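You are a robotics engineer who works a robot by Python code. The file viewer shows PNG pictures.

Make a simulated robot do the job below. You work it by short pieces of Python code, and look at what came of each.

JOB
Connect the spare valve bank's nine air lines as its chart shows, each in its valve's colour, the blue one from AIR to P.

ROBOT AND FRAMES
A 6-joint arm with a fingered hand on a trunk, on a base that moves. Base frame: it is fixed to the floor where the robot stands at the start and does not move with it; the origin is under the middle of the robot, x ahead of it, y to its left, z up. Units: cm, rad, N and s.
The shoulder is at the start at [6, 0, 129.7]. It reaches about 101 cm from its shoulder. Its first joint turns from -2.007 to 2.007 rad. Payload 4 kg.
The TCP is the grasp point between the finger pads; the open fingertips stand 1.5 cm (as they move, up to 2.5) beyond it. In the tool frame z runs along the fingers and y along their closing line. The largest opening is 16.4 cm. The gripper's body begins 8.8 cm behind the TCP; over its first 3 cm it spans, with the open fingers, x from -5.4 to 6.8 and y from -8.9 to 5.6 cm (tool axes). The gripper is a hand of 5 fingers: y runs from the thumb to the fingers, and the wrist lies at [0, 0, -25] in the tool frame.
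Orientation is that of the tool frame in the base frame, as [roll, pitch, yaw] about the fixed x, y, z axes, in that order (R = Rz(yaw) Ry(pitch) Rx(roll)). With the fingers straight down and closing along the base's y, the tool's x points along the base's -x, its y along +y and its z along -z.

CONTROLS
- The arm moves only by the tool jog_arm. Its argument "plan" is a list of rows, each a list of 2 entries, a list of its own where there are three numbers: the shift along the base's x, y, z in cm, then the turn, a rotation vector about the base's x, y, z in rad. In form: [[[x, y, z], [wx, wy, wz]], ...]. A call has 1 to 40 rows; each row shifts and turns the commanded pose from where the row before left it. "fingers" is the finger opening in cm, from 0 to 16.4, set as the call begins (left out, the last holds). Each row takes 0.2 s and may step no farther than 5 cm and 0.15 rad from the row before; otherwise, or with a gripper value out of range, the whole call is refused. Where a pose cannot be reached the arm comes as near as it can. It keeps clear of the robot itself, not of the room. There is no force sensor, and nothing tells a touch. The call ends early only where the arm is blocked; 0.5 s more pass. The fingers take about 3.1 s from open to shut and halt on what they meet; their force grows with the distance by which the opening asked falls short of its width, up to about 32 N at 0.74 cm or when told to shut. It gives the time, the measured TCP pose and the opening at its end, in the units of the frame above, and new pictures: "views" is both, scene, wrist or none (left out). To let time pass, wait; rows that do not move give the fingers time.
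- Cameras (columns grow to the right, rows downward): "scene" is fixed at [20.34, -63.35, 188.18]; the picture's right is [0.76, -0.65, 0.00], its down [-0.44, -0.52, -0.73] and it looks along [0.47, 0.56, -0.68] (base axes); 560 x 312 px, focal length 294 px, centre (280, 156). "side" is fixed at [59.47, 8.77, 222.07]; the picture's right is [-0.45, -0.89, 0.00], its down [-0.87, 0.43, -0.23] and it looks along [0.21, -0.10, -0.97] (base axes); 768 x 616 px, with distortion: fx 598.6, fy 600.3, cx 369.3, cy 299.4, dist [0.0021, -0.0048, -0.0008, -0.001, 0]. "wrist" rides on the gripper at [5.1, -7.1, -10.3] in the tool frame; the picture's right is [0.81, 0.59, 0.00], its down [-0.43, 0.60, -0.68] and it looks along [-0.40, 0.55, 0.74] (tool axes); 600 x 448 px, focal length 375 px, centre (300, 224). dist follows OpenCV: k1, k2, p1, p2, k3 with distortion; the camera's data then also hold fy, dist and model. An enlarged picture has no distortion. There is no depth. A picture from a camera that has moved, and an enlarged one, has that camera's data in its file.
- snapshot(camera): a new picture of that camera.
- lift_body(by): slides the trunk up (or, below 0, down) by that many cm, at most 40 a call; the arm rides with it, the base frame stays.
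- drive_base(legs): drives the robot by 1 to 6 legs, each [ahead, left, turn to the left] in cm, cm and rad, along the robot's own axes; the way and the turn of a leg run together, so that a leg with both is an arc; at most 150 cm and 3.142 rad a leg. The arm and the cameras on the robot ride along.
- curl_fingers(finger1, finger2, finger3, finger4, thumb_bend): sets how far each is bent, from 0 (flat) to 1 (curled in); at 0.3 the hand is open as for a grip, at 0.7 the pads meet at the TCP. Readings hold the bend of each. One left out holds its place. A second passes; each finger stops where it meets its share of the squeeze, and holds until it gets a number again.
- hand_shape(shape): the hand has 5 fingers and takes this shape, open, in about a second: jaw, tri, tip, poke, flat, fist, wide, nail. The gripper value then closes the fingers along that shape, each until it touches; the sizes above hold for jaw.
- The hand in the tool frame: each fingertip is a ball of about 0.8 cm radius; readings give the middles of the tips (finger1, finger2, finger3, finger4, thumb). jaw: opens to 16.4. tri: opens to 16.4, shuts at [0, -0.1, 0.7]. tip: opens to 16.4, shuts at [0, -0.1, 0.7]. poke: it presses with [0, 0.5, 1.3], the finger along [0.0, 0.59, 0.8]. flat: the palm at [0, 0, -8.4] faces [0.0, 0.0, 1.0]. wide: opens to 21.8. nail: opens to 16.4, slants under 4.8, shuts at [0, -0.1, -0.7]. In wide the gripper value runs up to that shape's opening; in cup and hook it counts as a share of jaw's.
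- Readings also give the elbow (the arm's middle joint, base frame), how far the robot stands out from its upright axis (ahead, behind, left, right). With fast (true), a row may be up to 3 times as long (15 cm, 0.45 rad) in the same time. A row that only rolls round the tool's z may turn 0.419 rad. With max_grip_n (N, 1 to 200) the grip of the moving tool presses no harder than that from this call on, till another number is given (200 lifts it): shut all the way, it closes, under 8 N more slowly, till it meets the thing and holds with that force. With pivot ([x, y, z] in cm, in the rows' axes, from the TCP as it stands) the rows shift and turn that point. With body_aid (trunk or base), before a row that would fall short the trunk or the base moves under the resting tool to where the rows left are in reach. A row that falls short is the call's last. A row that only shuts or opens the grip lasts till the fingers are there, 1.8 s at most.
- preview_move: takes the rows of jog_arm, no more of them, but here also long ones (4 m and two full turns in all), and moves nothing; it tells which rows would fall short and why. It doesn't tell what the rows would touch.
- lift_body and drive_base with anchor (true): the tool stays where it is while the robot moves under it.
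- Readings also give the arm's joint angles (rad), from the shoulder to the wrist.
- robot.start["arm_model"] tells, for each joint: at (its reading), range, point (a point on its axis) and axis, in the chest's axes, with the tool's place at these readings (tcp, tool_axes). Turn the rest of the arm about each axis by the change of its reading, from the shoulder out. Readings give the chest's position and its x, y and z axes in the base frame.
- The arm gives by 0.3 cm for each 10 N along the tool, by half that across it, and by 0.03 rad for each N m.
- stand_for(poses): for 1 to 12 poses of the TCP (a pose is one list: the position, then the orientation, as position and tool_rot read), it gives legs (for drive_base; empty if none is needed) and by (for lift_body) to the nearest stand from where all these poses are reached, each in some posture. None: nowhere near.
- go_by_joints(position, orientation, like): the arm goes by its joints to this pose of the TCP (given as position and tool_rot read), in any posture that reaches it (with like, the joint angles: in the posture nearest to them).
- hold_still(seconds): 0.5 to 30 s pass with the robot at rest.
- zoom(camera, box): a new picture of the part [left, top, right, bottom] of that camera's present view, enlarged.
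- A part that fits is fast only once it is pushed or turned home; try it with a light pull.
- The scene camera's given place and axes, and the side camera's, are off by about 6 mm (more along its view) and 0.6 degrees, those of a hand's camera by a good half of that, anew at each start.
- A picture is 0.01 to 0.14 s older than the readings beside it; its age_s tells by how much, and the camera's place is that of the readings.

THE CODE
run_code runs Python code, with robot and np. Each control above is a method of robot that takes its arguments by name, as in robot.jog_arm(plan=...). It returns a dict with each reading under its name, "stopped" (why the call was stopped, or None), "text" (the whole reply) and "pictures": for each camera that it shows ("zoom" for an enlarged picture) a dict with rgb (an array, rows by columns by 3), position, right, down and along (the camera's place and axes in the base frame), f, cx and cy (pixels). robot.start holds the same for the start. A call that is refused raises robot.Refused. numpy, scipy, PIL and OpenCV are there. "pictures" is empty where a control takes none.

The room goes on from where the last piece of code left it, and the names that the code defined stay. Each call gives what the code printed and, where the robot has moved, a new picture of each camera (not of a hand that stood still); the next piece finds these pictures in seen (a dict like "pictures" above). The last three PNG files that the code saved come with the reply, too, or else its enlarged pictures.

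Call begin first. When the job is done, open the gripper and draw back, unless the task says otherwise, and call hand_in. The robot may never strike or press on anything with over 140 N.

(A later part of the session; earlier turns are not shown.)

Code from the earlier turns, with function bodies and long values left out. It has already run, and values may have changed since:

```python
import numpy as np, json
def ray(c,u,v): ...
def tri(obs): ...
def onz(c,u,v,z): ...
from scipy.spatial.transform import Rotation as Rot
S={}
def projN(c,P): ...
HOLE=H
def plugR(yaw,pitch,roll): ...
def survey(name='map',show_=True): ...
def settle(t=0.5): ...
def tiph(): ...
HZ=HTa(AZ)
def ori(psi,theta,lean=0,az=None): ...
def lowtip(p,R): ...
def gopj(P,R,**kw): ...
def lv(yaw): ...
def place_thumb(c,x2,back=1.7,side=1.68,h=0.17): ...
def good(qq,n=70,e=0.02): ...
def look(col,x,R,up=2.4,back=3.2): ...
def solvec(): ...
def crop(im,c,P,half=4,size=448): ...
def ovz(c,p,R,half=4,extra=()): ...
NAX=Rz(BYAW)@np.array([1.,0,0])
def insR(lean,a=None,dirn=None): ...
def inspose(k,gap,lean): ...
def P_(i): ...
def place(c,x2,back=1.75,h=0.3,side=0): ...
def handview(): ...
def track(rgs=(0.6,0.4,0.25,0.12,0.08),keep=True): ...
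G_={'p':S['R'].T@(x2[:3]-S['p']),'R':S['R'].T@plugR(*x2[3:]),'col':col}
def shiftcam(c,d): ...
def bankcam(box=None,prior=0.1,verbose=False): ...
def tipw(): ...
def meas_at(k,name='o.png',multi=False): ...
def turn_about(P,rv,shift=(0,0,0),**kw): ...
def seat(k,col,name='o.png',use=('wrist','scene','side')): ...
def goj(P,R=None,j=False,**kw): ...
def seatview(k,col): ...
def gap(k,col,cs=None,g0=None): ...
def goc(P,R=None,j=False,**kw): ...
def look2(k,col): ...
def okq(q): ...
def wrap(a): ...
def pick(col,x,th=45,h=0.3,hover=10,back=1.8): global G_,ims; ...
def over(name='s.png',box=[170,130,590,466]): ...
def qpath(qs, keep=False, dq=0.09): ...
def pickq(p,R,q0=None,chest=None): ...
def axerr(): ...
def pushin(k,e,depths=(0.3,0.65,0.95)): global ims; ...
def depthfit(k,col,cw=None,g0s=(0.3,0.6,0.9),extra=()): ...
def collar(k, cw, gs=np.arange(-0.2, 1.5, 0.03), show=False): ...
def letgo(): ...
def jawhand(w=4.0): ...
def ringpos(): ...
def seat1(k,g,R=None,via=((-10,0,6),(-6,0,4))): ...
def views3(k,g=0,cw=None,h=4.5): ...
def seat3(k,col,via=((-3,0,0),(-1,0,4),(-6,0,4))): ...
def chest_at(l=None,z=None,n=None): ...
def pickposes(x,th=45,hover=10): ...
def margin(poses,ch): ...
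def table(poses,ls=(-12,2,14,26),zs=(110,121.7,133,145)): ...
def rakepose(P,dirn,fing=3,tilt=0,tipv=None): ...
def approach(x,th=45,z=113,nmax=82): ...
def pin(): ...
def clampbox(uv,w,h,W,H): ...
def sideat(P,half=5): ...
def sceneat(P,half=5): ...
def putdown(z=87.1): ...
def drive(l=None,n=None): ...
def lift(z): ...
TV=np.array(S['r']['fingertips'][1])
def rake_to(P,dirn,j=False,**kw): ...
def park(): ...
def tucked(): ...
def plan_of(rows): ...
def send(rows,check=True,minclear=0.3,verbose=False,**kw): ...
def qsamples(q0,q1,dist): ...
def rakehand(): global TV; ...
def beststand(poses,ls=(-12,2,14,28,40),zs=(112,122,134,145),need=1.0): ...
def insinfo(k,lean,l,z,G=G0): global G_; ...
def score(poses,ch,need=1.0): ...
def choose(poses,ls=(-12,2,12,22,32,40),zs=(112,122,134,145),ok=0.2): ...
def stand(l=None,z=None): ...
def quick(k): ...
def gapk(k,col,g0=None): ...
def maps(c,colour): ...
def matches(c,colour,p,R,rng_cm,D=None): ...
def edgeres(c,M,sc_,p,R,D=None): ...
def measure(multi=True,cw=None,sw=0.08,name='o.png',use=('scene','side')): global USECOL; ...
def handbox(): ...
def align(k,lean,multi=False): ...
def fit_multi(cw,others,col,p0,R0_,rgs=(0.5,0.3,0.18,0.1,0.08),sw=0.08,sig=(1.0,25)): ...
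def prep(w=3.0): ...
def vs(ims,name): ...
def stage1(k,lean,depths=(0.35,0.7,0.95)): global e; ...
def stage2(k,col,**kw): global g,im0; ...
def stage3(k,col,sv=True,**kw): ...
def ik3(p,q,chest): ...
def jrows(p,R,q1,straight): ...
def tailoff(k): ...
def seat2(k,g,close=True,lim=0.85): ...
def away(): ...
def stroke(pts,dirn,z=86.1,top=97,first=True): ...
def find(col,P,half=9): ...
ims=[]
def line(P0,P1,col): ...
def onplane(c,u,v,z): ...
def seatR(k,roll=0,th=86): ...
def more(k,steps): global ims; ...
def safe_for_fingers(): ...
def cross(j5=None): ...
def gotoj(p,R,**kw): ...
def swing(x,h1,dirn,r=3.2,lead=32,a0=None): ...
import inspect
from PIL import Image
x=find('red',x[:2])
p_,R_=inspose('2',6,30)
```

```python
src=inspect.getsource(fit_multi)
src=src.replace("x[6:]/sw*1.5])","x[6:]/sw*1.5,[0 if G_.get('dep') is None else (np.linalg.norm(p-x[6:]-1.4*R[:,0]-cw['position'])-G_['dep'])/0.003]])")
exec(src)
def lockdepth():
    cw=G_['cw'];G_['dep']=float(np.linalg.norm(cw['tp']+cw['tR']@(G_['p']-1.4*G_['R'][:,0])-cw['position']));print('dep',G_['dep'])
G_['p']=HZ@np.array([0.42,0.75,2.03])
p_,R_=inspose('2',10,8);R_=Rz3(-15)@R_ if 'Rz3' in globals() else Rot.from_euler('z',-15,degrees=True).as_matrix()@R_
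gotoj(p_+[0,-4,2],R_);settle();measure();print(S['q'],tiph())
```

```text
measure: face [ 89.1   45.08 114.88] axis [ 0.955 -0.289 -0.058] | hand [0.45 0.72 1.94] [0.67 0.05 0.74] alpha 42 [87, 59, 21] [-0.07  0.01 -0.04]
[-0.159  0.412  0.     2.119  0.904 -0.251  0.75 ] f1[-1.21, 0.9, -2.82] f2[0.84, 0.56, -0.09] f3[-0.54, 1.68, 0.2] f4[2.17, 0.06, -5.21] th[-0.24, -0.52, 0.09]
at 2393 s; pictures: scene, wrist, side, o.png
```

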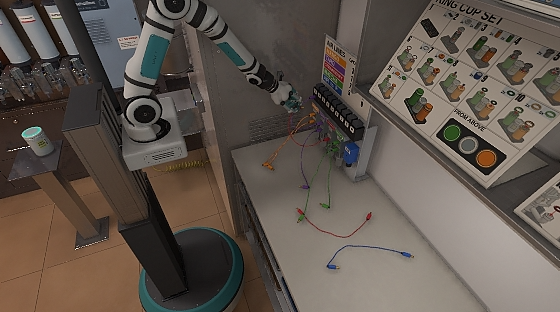

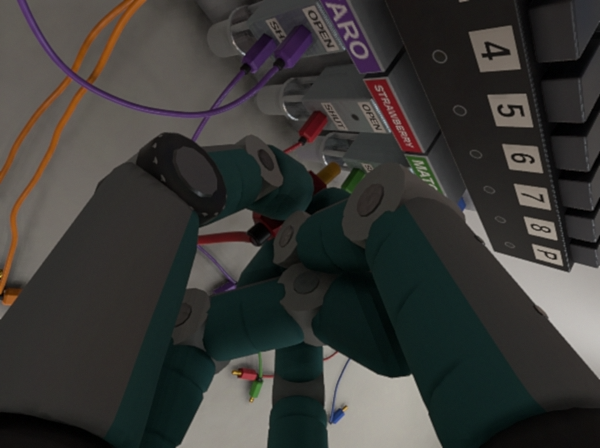

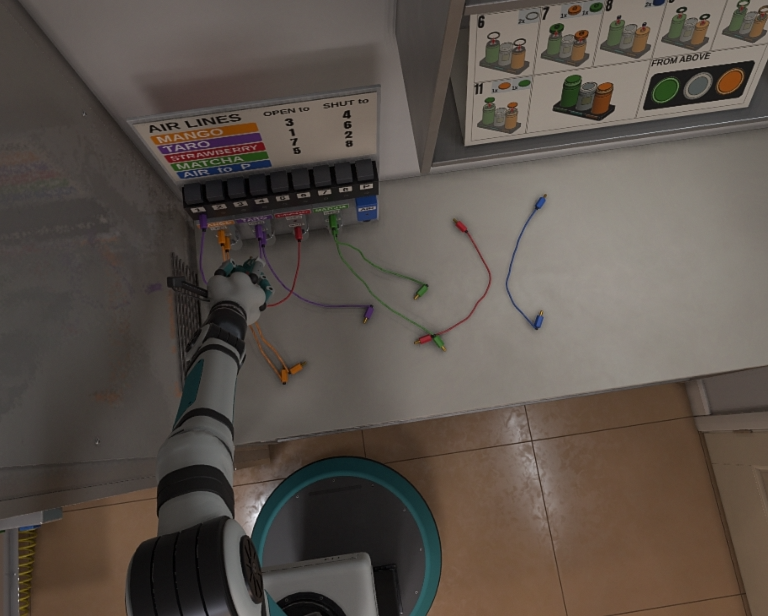

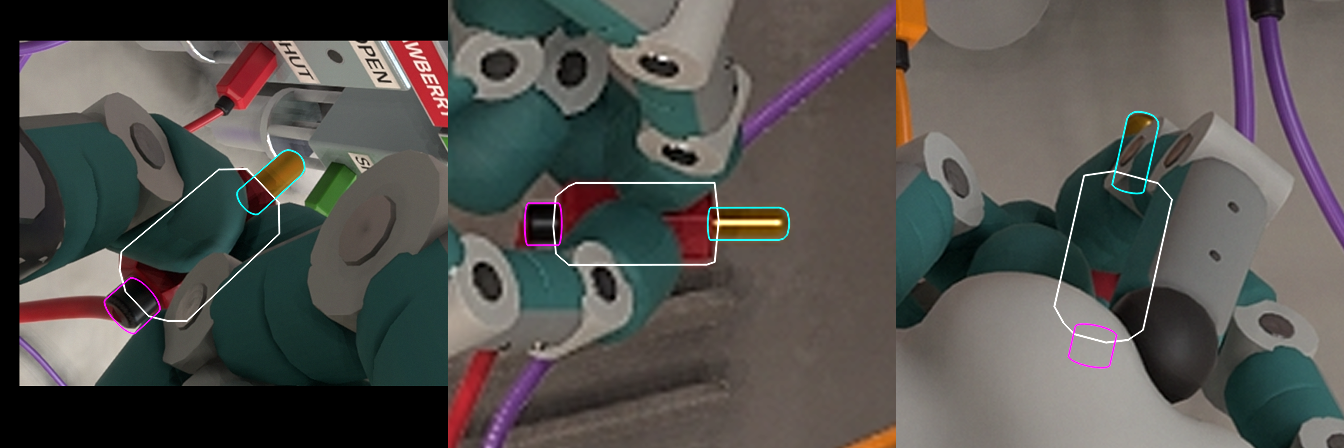

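```python
lockdepth()
p_,R_=inspose('2',8,30);gotoj(p_+[0,-1,1],R_);settle()
e=align('2',30)
```

```text
dep 13.779271724787737
holes ['2'] [-0.02  0.02 -0.03] 0.1
measure: face [ 95.37  49.41 112.84] axis [ 1.     0.005 -0.001] | hand [0.44 0.71 1.94] [0.67 0.05 0.74] alpha 42 [84, 12, 28] [ 0.   -0.    0.02]
  tip-hole [-3.95 -0.12 -0.02]
holes ['2'] [-0.01 -0.03  0.  ] 0.1
measure: face [ 97.66  49.53 112.93] axis [ 1.    -0.013  0.008] | hand [0.44 0.71 1.94] [0.68 0.07 0.73] alpha 43 [76, 18, 44] [-0.05  0.03  0.04]
  tip-hole [-1.67 -0.02  0.08]
no holes
measure: face [ 98.91  49.58 112.75] axis [ 1.    -0.009 -0.003] | hand [0.43 0.72 1.93] [0.68 0.07 0.73] alpha 43 [62, 9, 48] [-0.01 -0.01  0.03]
  tip-hole [-0.42  0.04 -0.11]
axis err [ 0.  -0.2  0.7] [ 0.005  0.679  0.     1.829  2.176  0.442 -0.649]
at 2402 s; pictures: scene, wrist, side, o.png
```

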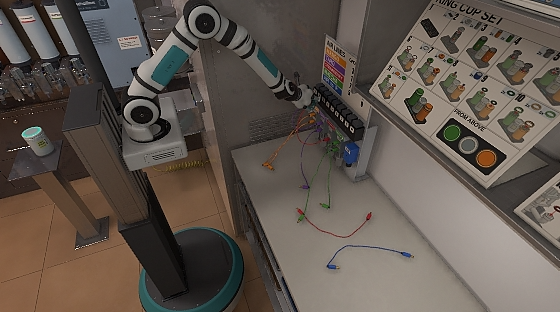

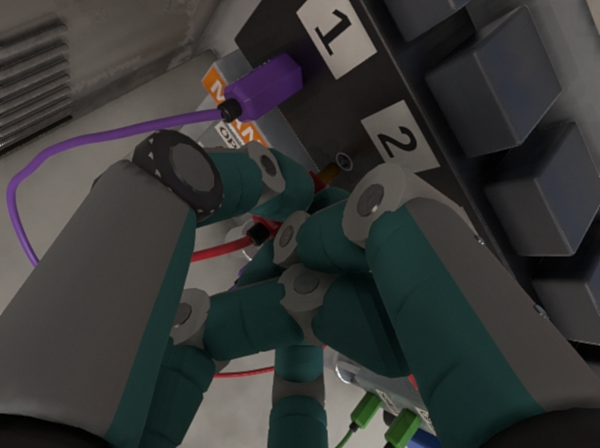

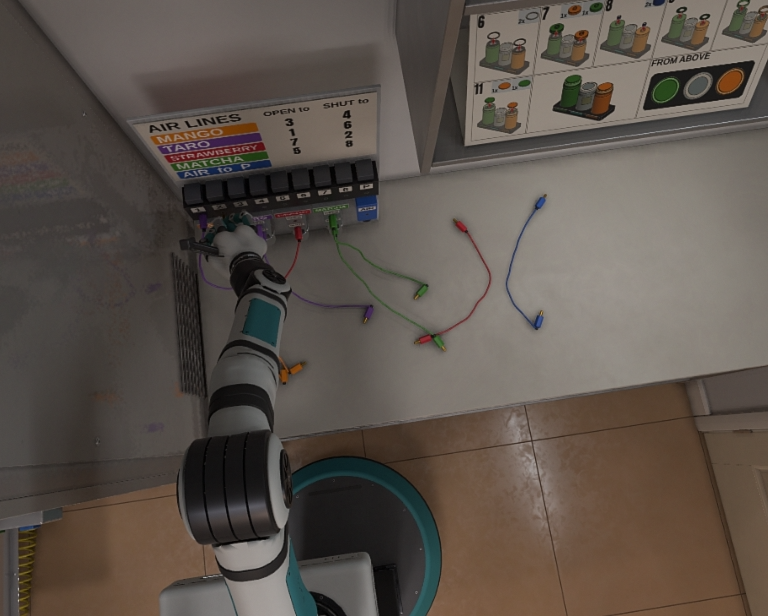

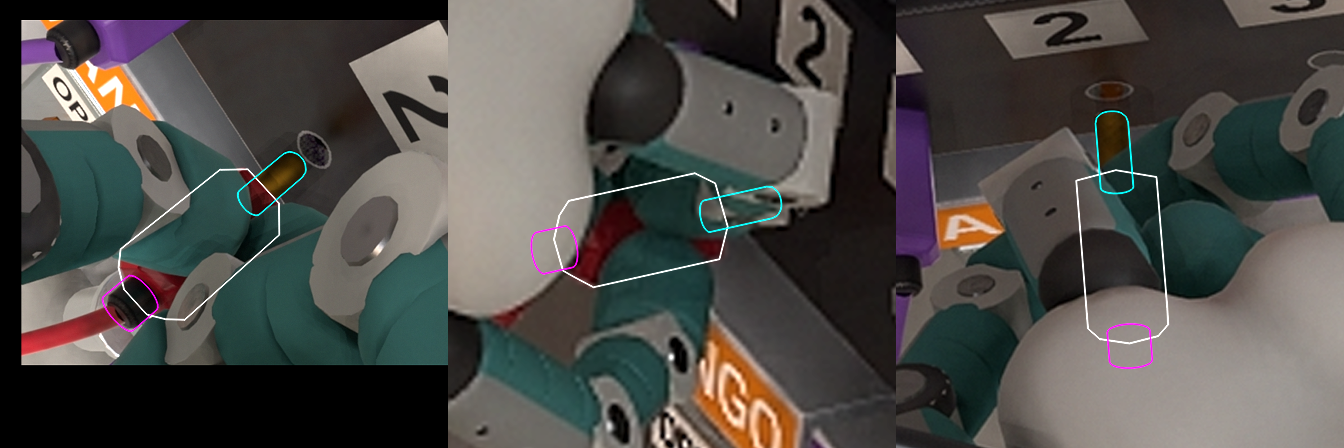

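```python
pushin('2',e,depths=(0.35,0.7,1.0))
c=sideat(HOLE['2']-1.5*NAX,3)
vs([np.hstack([i[:300] for i in ims]),np.hstack([ims[-1][300:],np.clip(ovz(c,HOLE['2']-0.55*NAX,plugR(0,0,30))*1.8,0,255).astype('u1')[80:380]])],'o.png')
```

```text
hand depth [ 0.35  0.09 -0.01] dev [ 0.09  0.01 -0.05] f2[0.81, 0.53, -0.14] f3[-0.54, 1.68, 0.2] f4[2. ] th[-0.16, -0.56, 0.13]
  hand depth [ 0.58  0.04 -0.  ] dev [-0.03 -0.04 -0.04] f2[0.81, 0.53, -0.14] f3[-0.54, 1.68, 0.2] f4[2. ] th[-0.16, -0.56, 0.13]
  hand depth [0.99 0.04 0.03] dev [ 0.08 -0.05 -0.01] f2[0.7, 0.58, -0.25] f3[-0.54, 1.68, 0.2] f4[2.1  th[-0.14, -0.47, -0.03]
at 2407 s; pictures: scene, wrist, side, o.png
```

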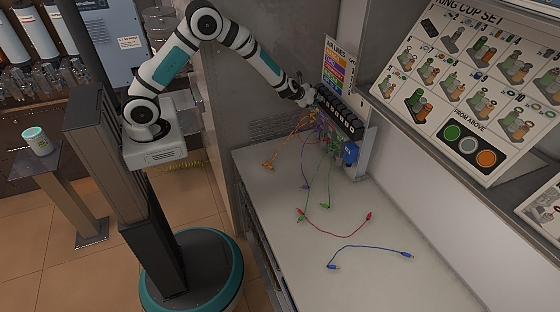

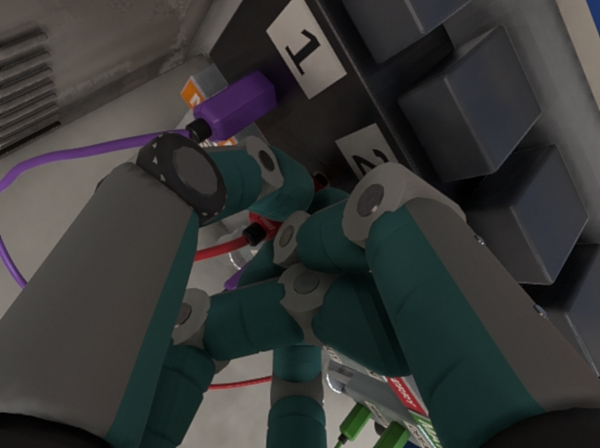

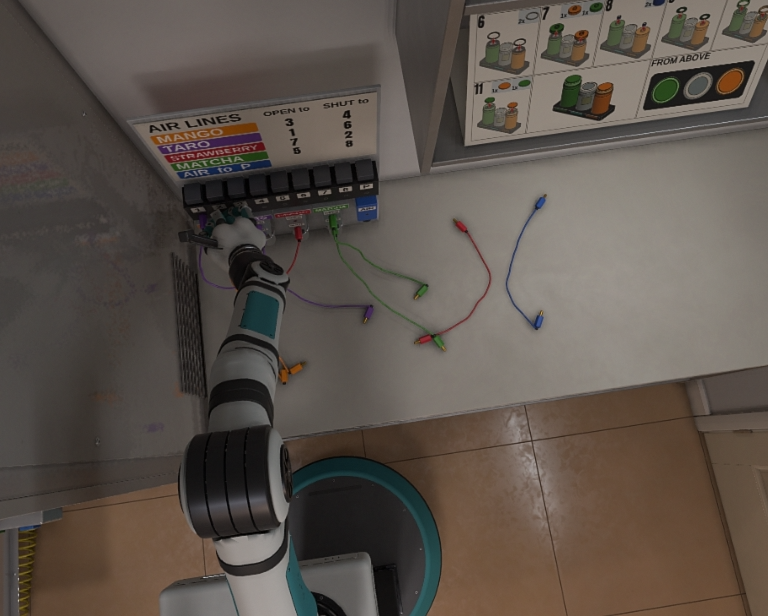

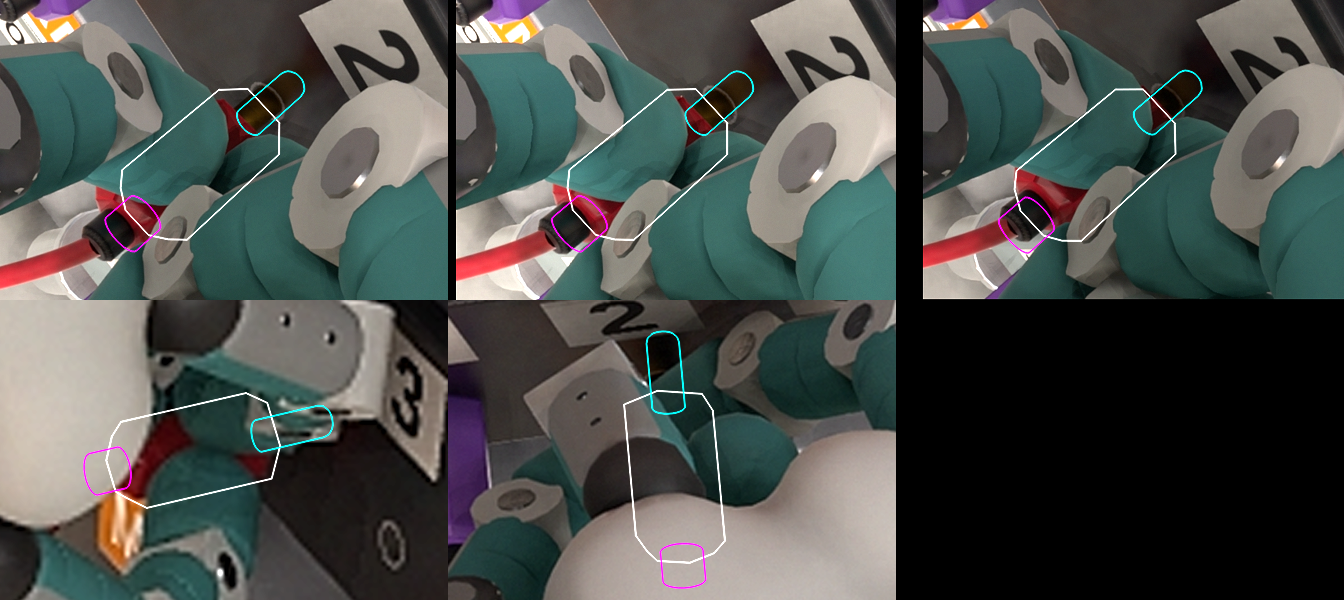

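```python
def fdirs(R):
    out=[]
    for az in (-18,54,126,198,270):
        v=R@np.array([np.cos(np.radians(az)),np.sin(np.radians(az)),0]);out.append(int(round(np.degrees(np.arctan2(v[2],v[1])))))
    return sorted(out)
letgo();safe_for_fingers();g=gapk('2','red',0.55);Image.fromarray(S['gapim']).save('o.png')
for roll in (0,18,-18):
    print(roll,fdirs(ori(0,86,0,az=342+roll)),seatR('2',roll))
```

```text
f1[-1.2, 0.95, -2.68] f2[1.53, 1.08, 0.18] f3[-0.93, 2.72, 0.53] f4[2.17, 0.06, -5.21] th[-0.84, -2.51, 0.4] [-0.08 -0.03 -0.07]
gap 2 (np.float64(0.59), 102, array([-3. , -1.1, 42.5]))
0 [-126, -54, 18, 90, 162] [(342, np.float64(5.0), [5.2, 7.0], [0.19, -1.17, 1.82]), (54, np.float64(2.0), [8.3, -2.7], [0.19, -1.17, 0.57]), (126, np.float64(5.0), [-0.0, -8.7], [0.19, -1.17, -0.69]), (198, np.float64(5.0), [-8.3, -2.6], [0.19, -1.17, -1.95])]
18 [-144, -72, 0, 72, 144] [(360, np.float64(3.2), [7.1, 5.1], [0.19, -1.17, 1.51]), (72, np.float64(3.2), [7.0, -5.2], [0.19, -1.17, 0.25]), (144, np.float64(5.0), [-2.7, -8.3], [0.19, -1.17, -1.01]), (216, np.float64(5.0), [-8.7, 0.0], [0.19, -1.17, -2.26]), (288, np.float64(5.0), [-2.7, 8.3], [0.19, -1.17, 2.76])]
-18 [-180, -108, -36, 36, 108] [(324, np.float64(5.0), [2.7, 8.3], [0.19, -1.17, 2.14]), (36, np.float64(1.5), [8.7, -0.0], [0.19, -1.17, 0.88]), (108, np.float64(5.0), [2.7, -8.3], [0.19, -1.17, -0.38]), (180, np.float64(5.0), [-7.1, -5.1], [0.19, -1.17, -1.63]), (252, np.float64(5.0), [-7.0, 5.2], [0.19, -1.17, -2.89])]
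at 2414 s; pictures: scene, wrist, side, o.png
```

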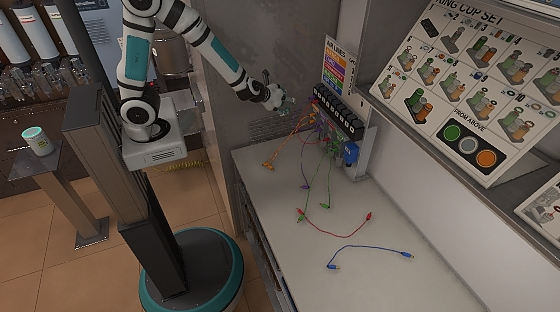

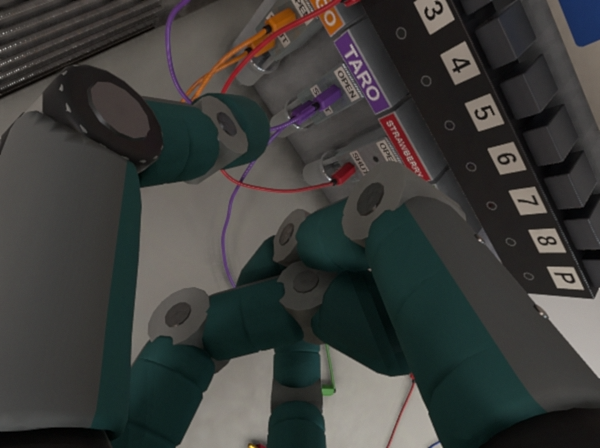

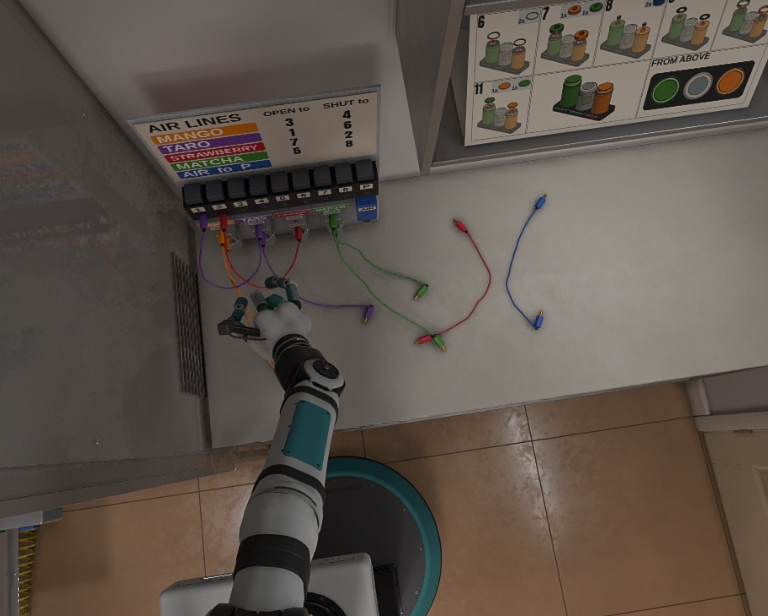

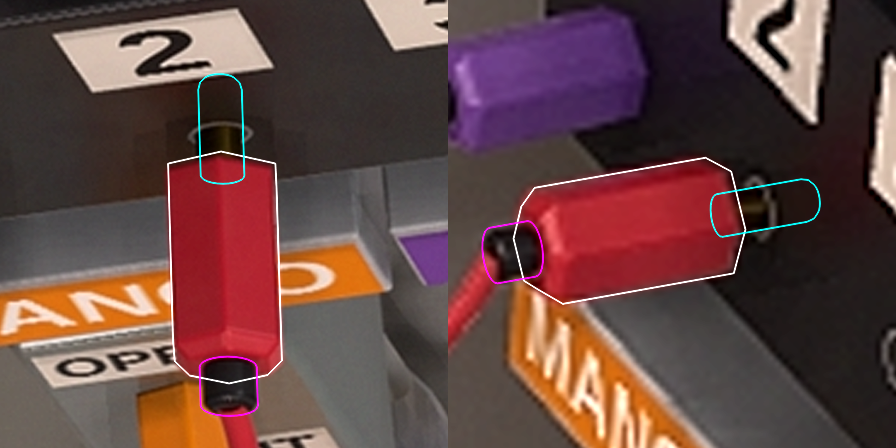

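```python
RS=ori(0,86,0,az=330)
jawhand();e,cw=seat1('2',g[0],R=RS);vs([np.hstack(views3('2',g[0]))],'o.png')
```

```text
no holes
ring [-5.35  0.03 -0.06] [-0.192  0.902  0.     1.986  0.204 -1.258  2.046]
holes ['SO'] [ 0.02 -0.02  0.03] 0.1
ring [-2.58 -0.07 -0.  ] [-0.11 -0.04 -0.12] f1[2.64, -0.89, 0.64] f2[1.6, 2.29, 0.59] f3[-1.67, 2.37, 0.69] f4[-2.65, -0.95, 0.69] th[-0.05, -2.79, 0.59]
at 2435 s; pictures: scene, wrist, side, o.png
```

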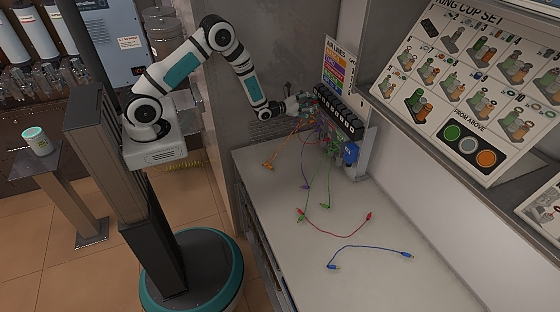

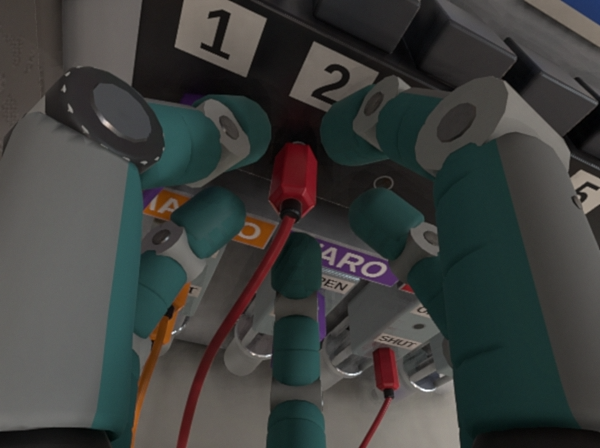

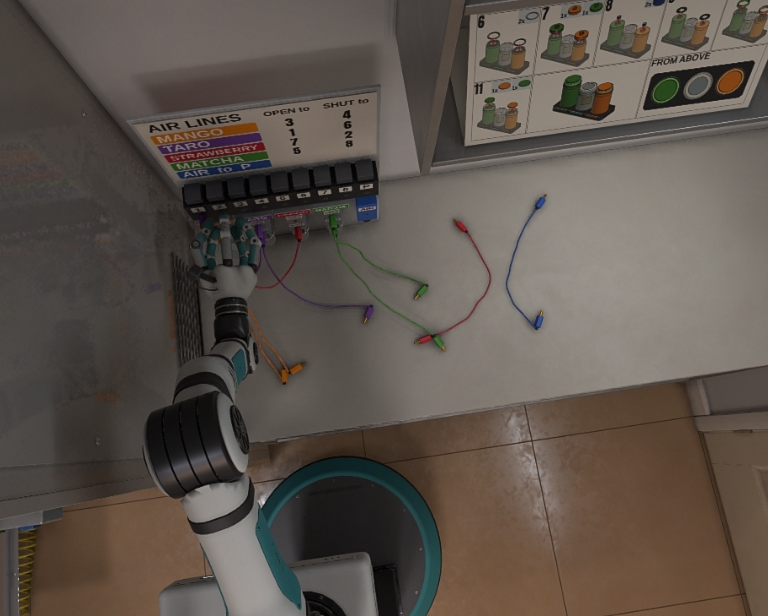

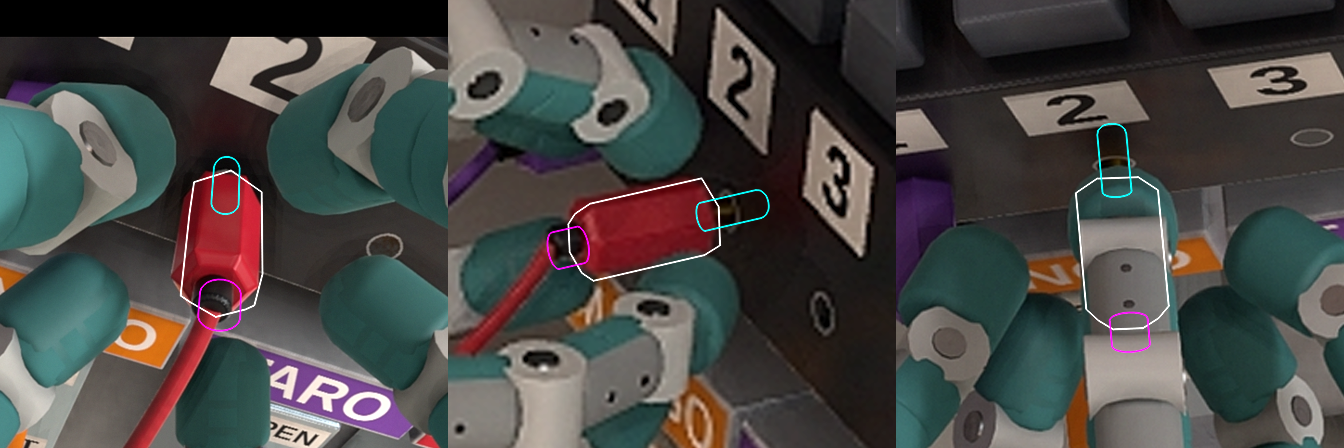

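```python
stage3('2','red',sv=False)
```

```text
closed [1.21 1.18 1.16 1.16 1.18] tail off [-0.06 -0.01]
  now [-0.06 -0.01]
push (moved, give) [(0.01, -0.19), (0.13, -0.27), (0.4, -0.2), (0.32, -0.48), (0.59, -0.41), (0.74, -0.46), (0.76, -0.64), (0.8, -0.8), (0.81, -0.99)]
rest 0.76 pulled 0.71 back 0.72
gap 2 (np.float64(-0.09), 98, array([ -0.5,   0.8, -14.2]))
dict_keys(['GS', 'GO', 'MS', 'MO', 'TS', 'TO', '1', 'SS', '2'])
at 2457 s; pictures: scene, wrist, side, o.png
```

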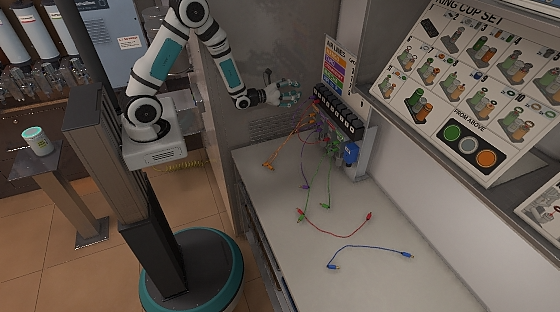

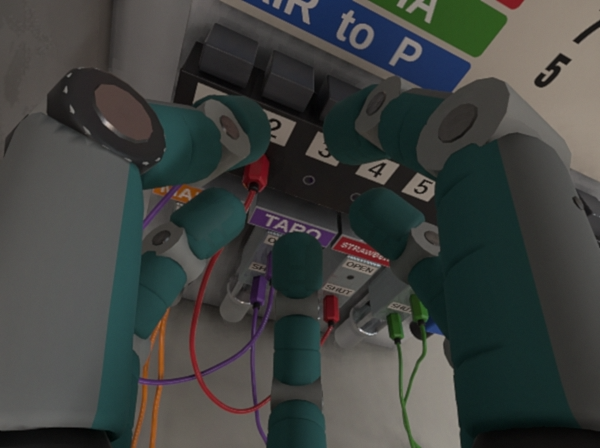

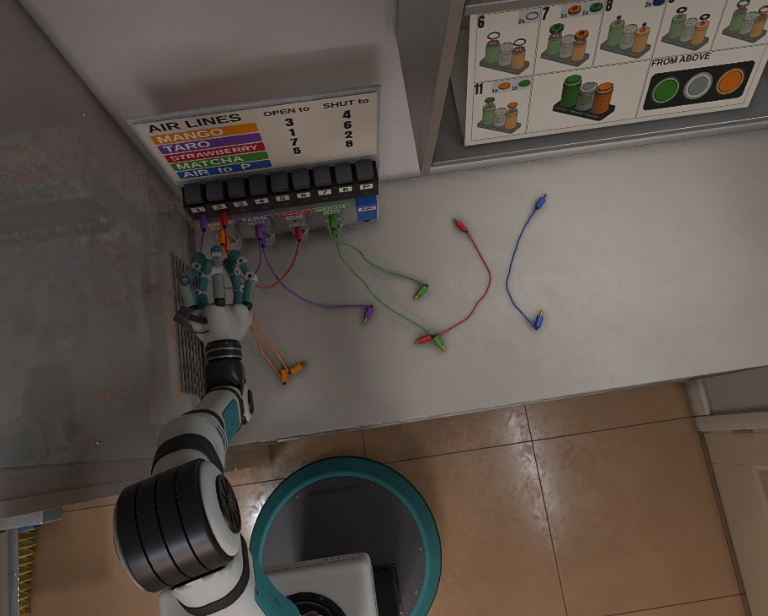

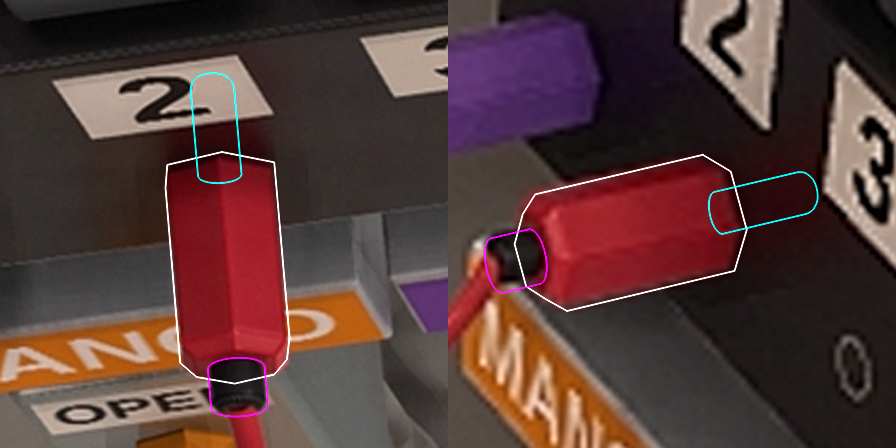

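```python
away();park()
out=survey()
c1=sideat(np.array([88,51,92.]),16);c2=sceneat(np.array([88,51,92.]),16)
Image.fromarray(np.clip(np.hstack([np.array(Image.fromarray(c['rgb']).resize((int(c['rgb'].shape[1]*800/c['rgb'].shape[0]),800),Image.LANCZOS)) for c in (c1,c2)])*1.3,0,255).astype('u1')[:,:1800]).save('o.png');print(c1['rgb'].shape,c2['rgb'].shape)
```

```text
0 blue [ 76.5  -15.23] -28.7 (145, 0.01)
1 blue [104.81 -21.87] -42.8 (139, 0.007)
2 green [85.59 11.86] 128.7 (148, 0.018)
3 green [72.95  8.44] -152.7 (160, 0.012)
4 orange [72.67 44.91] -2.7 (97, 0.033)
5 orange [73.13 40.89] -65.9 (166, 0.026)
6 purple [81.9  24.63] 148.1 (148, 0.013)
7 red [74.78 13.26] 102.5 (159, 0.013)
8 red [101.77  -0.28] 34.8 (156, 0.011)
(614, 768, 3) (312, 560, 3)
at 2465 s; pictures: scene, wrist, side, map.png, o.png
```

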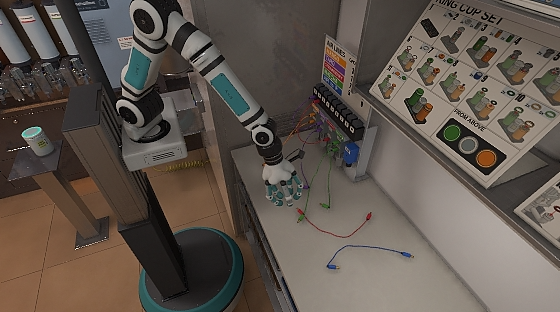

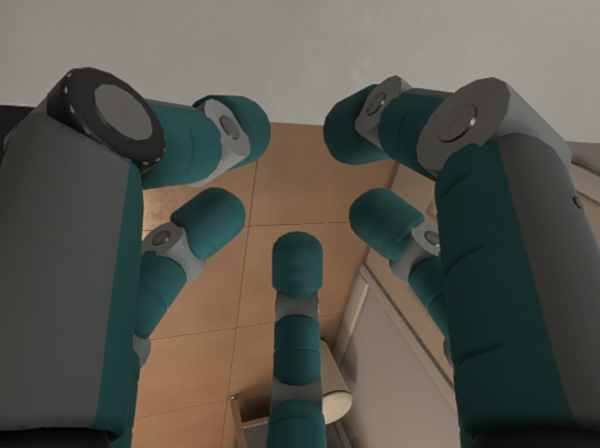

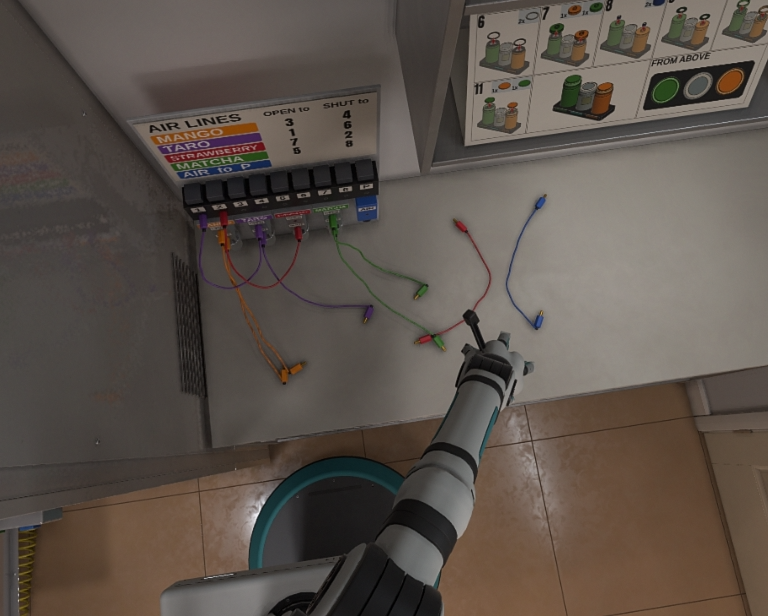

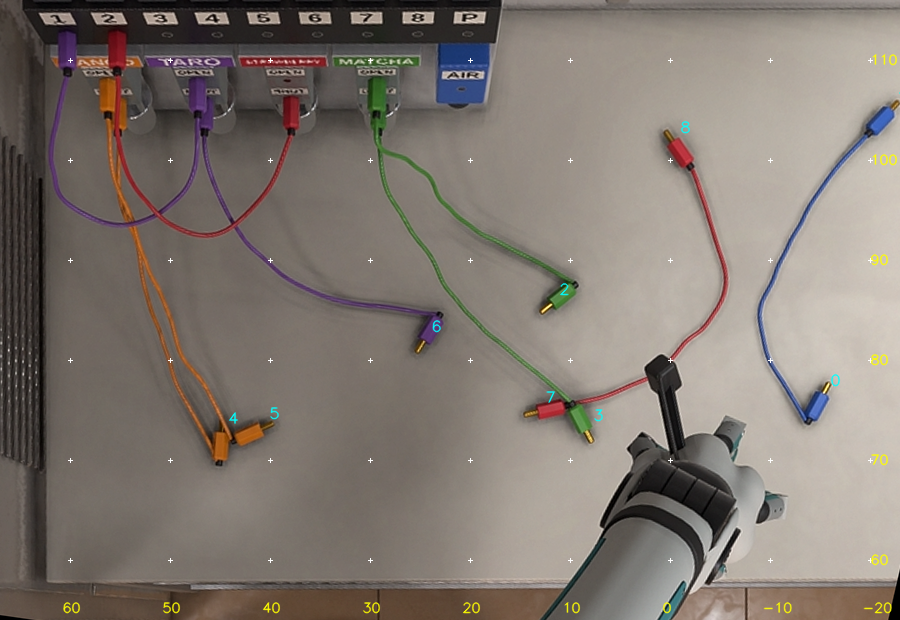

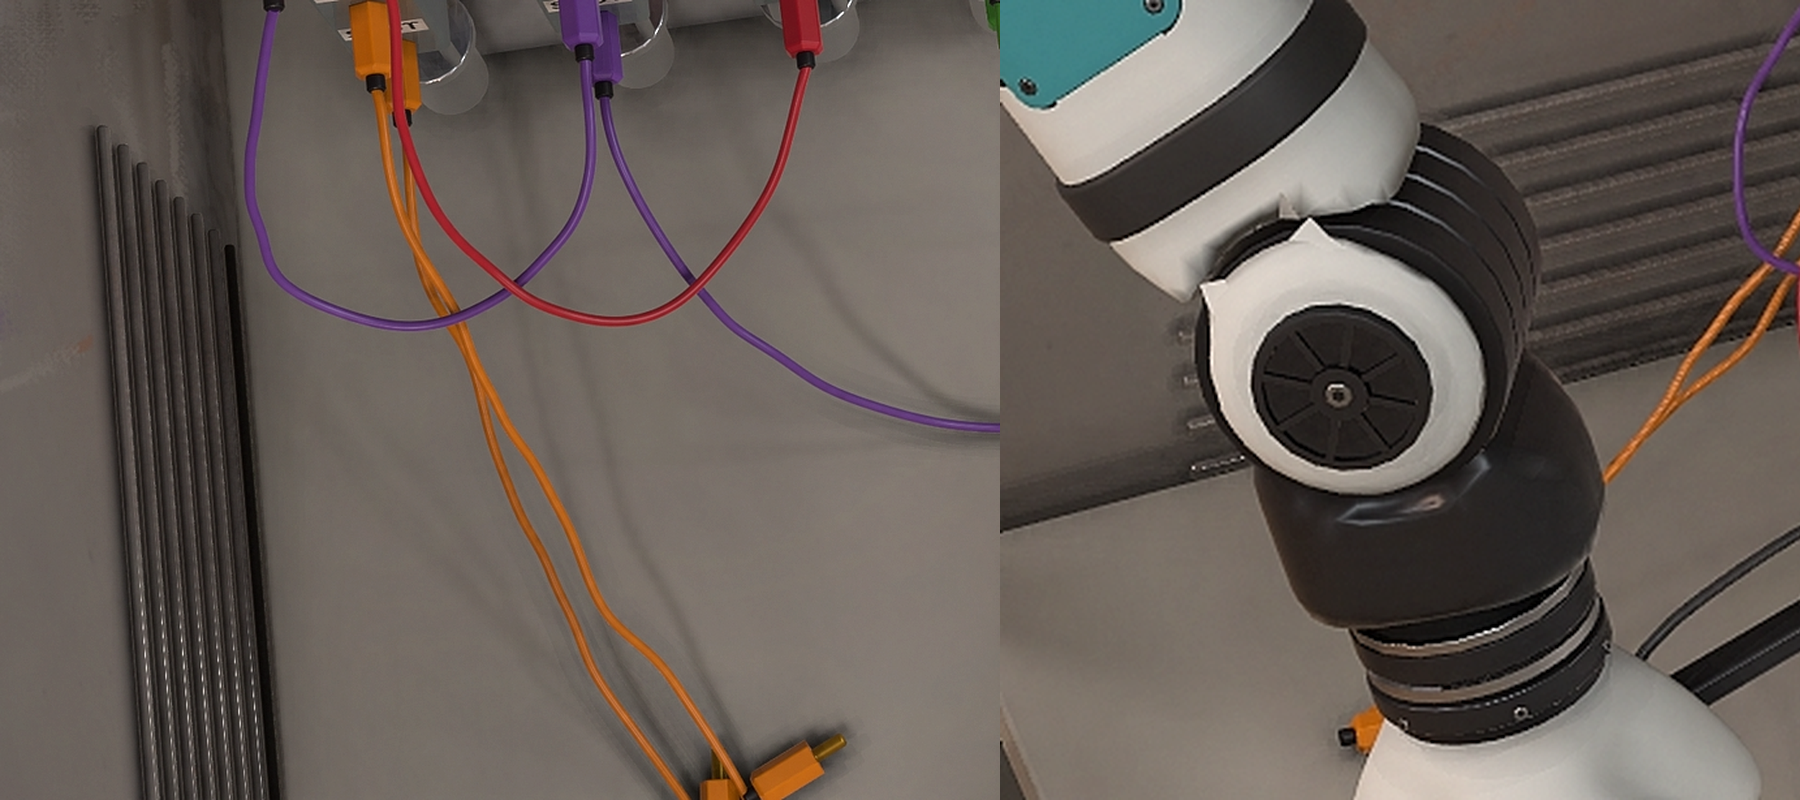

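```python
cs_side=sideat(np.array([77,46,87.]),9)
cs_side2=sideat(np.array([91,52,96.]),9)
gopj([72,35,122],ori(-25,30,5),spin=True);settle()
cs_sc=sceneat(np.array([77,46,87.]),9);cs_sc2=sceneat(np.array([91,52,96.]),10)
def up(c,h=620): return np.clip(np.array(Image.fromarray(c['rgb']).resize((int(c['rgb'].shape[1]*h/c['rgb'].shape[0]),h),Image.LANCZOS))*1.4,0,255).astype('u1')
vs([np.hstack([up(cs_side,560),up(cs_sc,560)]),np.hstack([up(cs_side2,560),up(cs_sc2,560)])],'o.png')
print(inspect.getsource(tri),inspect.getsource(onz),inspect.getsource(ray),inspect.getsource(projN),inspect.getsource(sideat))
```

```text
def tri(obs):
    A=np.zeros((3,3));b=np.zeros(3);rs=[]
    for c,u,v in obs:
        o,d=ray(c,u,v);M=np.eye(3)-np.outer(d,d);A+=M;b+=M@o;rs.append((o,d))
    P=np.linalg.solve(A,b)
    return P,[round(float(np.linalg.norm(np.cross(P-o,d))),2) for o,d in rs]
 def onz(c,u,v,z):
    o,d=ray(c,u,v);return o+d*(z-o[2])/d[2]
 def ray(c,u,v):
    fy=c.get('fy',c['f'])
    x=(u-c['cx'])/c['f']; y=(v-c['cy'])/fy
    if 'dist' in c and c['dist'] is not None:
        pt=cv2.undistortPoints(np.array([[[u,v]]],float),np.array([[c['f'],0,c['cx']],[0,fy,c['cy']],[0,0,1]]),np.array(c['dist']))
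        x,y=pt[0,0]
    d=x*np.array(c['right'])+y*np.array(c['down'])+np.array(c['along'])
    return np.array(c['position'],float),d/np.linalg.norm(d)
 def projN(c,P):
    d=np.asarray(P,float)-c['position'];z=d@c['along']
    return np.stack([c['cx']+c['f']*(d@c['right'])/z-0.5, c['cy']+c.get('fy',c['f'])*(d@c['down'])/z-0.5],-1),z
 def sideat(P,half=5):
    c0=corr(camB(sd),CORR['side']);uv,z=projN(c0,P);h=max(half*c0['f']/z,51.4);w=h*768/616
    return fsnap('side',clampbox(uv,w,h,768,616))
at 2470 s; pictures: scene, wrist, side, o.png
```

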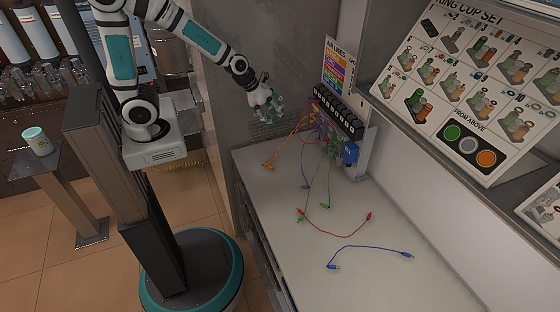

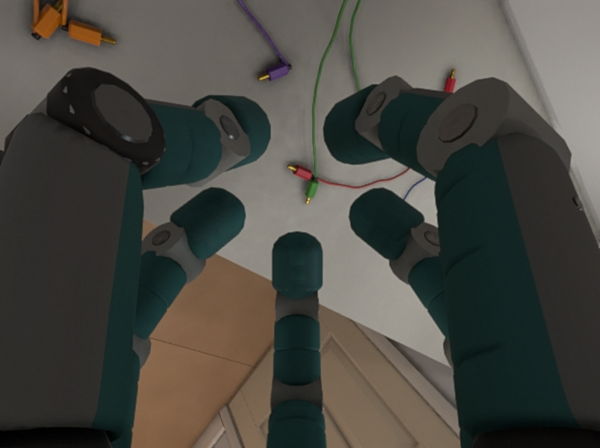

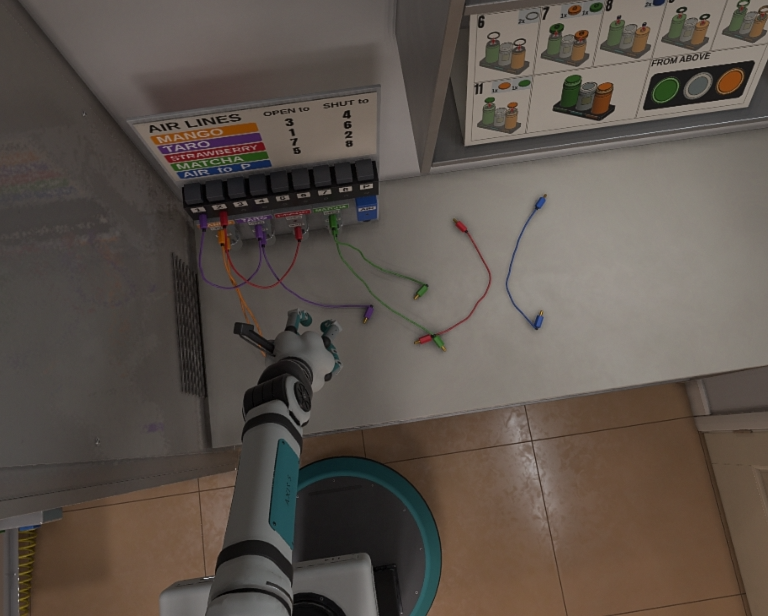

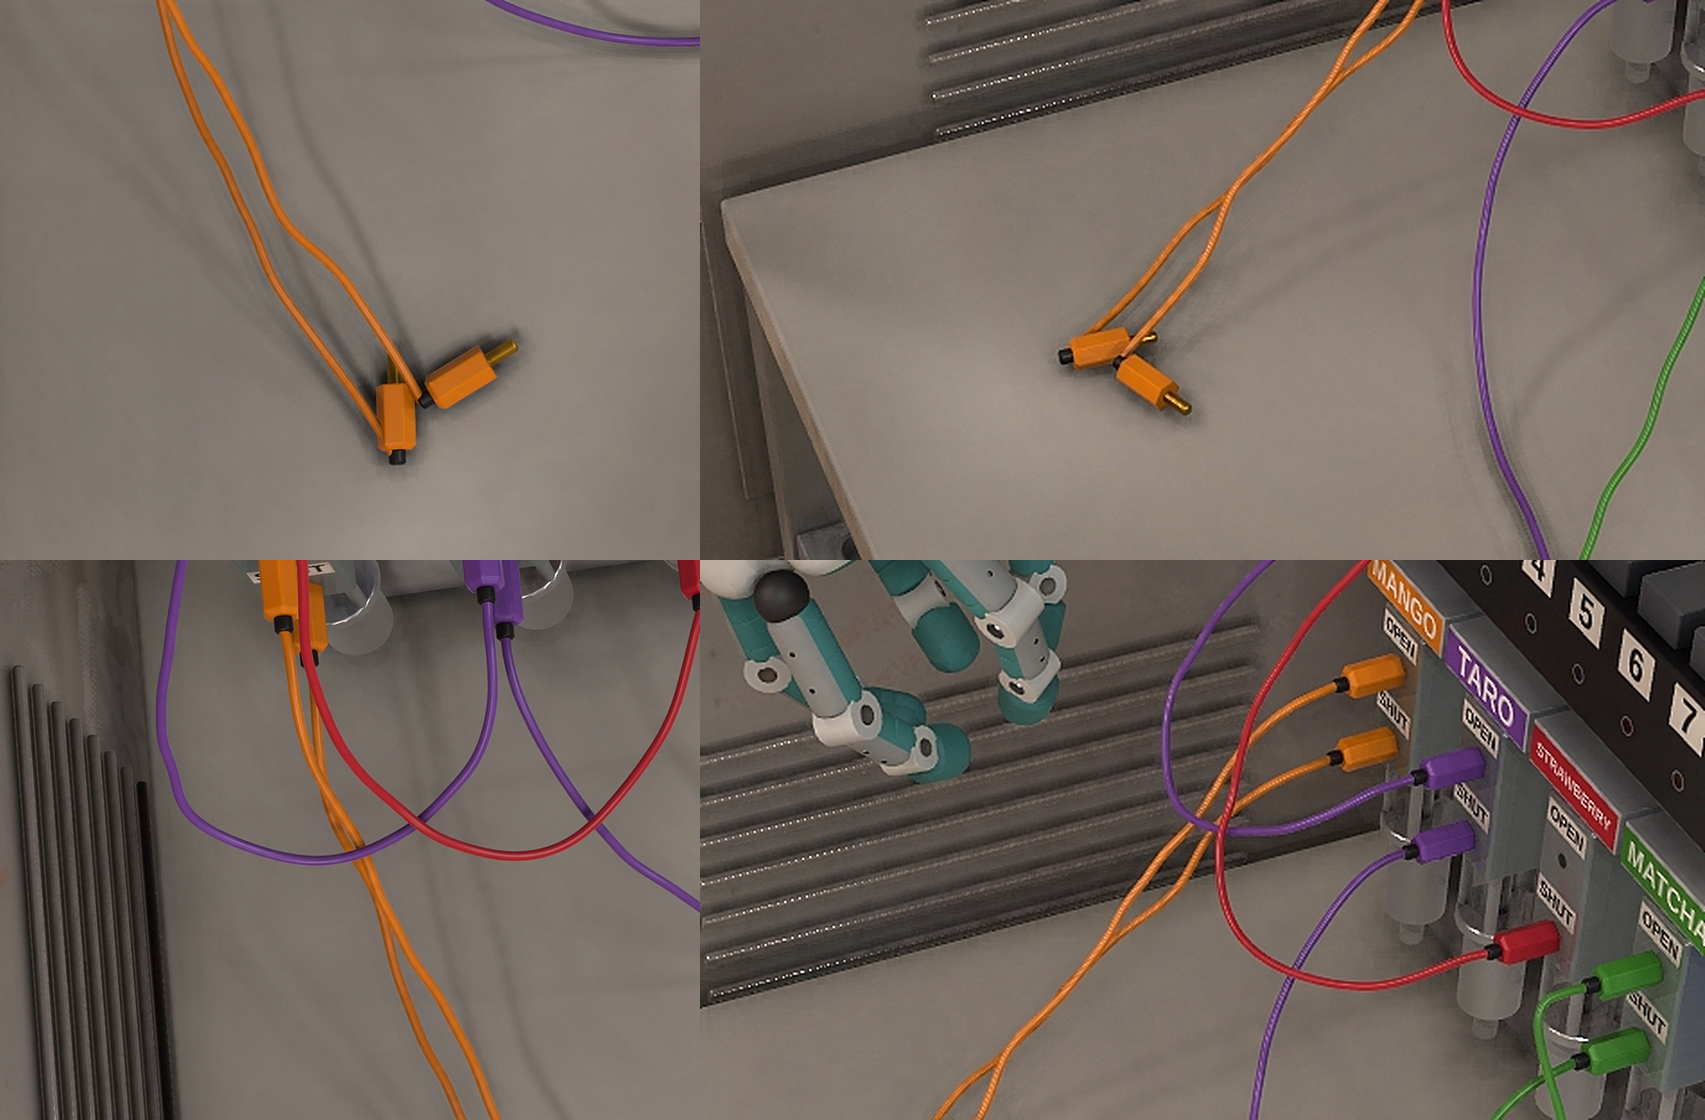

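```python
def curve3(c1,P1,c2,P2,zs=np.arange(85,96,0.05)):
    P2=np.array(P2,float);D=np.vstack([np.linspace(a,b,30) for a,b in zip(P2[:-1],P2[1:])]);out=[]
    for u,v in P1:
        Q=np.array([onz(c1,u,v,z) for z in zs]);uv=projN(c2,Q)[0];d=np.linalg.norm(uv[:,None]-D[None],axis=2).min(1);i=d.argmin();out.append(Q[i])
    return np.array(out)
s1=614/560;s2=312/560
mo=curve3(cs_side,np.array([(405,375),(380,335),(350,288),(320,255),(295,235),(265,180),(240,120)])*s1,cs_sc,(np.array([(1122,357),(1150,328),(1180,295),(1210,255),(1225,205),(1260,165),(1300,120)])-[700,0])*s2)
ms=curve3(cs_side,np.array([(365,410),(340,375),(300,315),(265,260),(240,200),(200,120)])*s1,cs_sc,(np.array([(1085,338),(1100,325),(1140,285),(1185,230),(1220,200),(1260,165),(1300,120)])-[700,0])*s2)
print(mo.round(1));print(ms.round(1))
for d in (-90,-60,-30,0,30):
    ps=[rakepose([*p,z],d,1,0,TV) for p in ((76,47),(80,34)) for z in (86.1,110)]
    m=margin(ps,S['chest']);print(d,round(m[0],2),None if m[1] is None else m[1].round(2),m[2])
over()
```

```text
[[73.  44.4 85.9]
 [74.7 45.2 86.5]
 [76.7 46.  87.6]
 [78.  46.9 88.9]
 [78.8 47.7 89.8]
 [81.  48.5 91. ]
 [83.3 49.  92.5]]
[[71.8 46.2 85.7]
 [73.4 47.1 86. ]
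 [75.9 48.3 87.1]
 [78.3 49.4 87.9]
 [80.7 50.  88.9]
 [83.9 50.9 90.7]]
-90 -0.28 [-0.29  0.53  0.    1.86 -3.14 -0.76 -0.65] (np.float64(-1.5312713334582426), 'wrist', 'wall')
-60 0.55 [-0.29  0.43  0.    2.02  0.    0.69  1.97] (np.float64(-1.5349606057768428), 'cam', 'wall')
-30 0.41 [-0.24  0.35  0.    2.15  0.    0.64  1.4 ] (np.float64(-0.2521777525486728), 'cam', 'wall')
0 0.35 [-0.14  0.3   0.    2.22  0.    0.62  0.77] (np.float64(4.528089420449663), 'cam', 'wall')
30 0.37 [-0.03  0.32  0.    2.19  0.    0.63  0.14] (np.float64(7.080006041335904), 'palm', 'table')
at 2470 s; pictures: s.png
```

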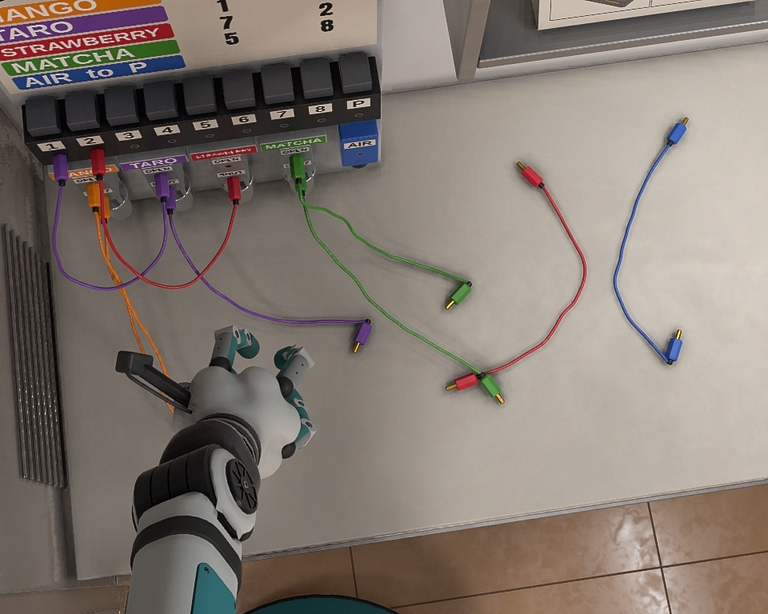

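```python
gopj([72,35,112],ori(-25,10,5),spin=True)
rakehand()
stroke([(75.3,46.75),(76.3,43),(78.0,38),(79.8,33.0)],10)
rake_to([72,5,110],10,j=True)
out=survey()
```

```text
f1[-1.21, 1.02, -2.52] f2[1.86, 1.49, -0.83] f3[-0.7, 2.24, -0.63] f4[2.02, 0.04, -5.0] th[-0.75, -2.27, -0.83] [0.88, 0.68, 0.68, 1.0, 0.58]
0 blue [ 76.49 -15.22] -28.7 (146, 0.011)
1 blue [104.81 -21.87] -42.8 (139, 0.006)
2 green [85.59 11.86] 128.6 (148, 0.018)
3 green [72.95  8.44] -152.8 (160, 0.011)
4 orange [72.69 44.84] -3.9 (146, 0.032)
5 orange [78.2  30.84] -125.3 (159, 0.034)
6 purple [81.9  24.63] 148.1 (148, 0.014)
7 red [74.78 13.26] 102.5 (160, 0.014)
8 red [101.77  -0.28] 34.8 (156, 0.011)
at 2510 s; pictures: scene, wrist, side, map.png
```

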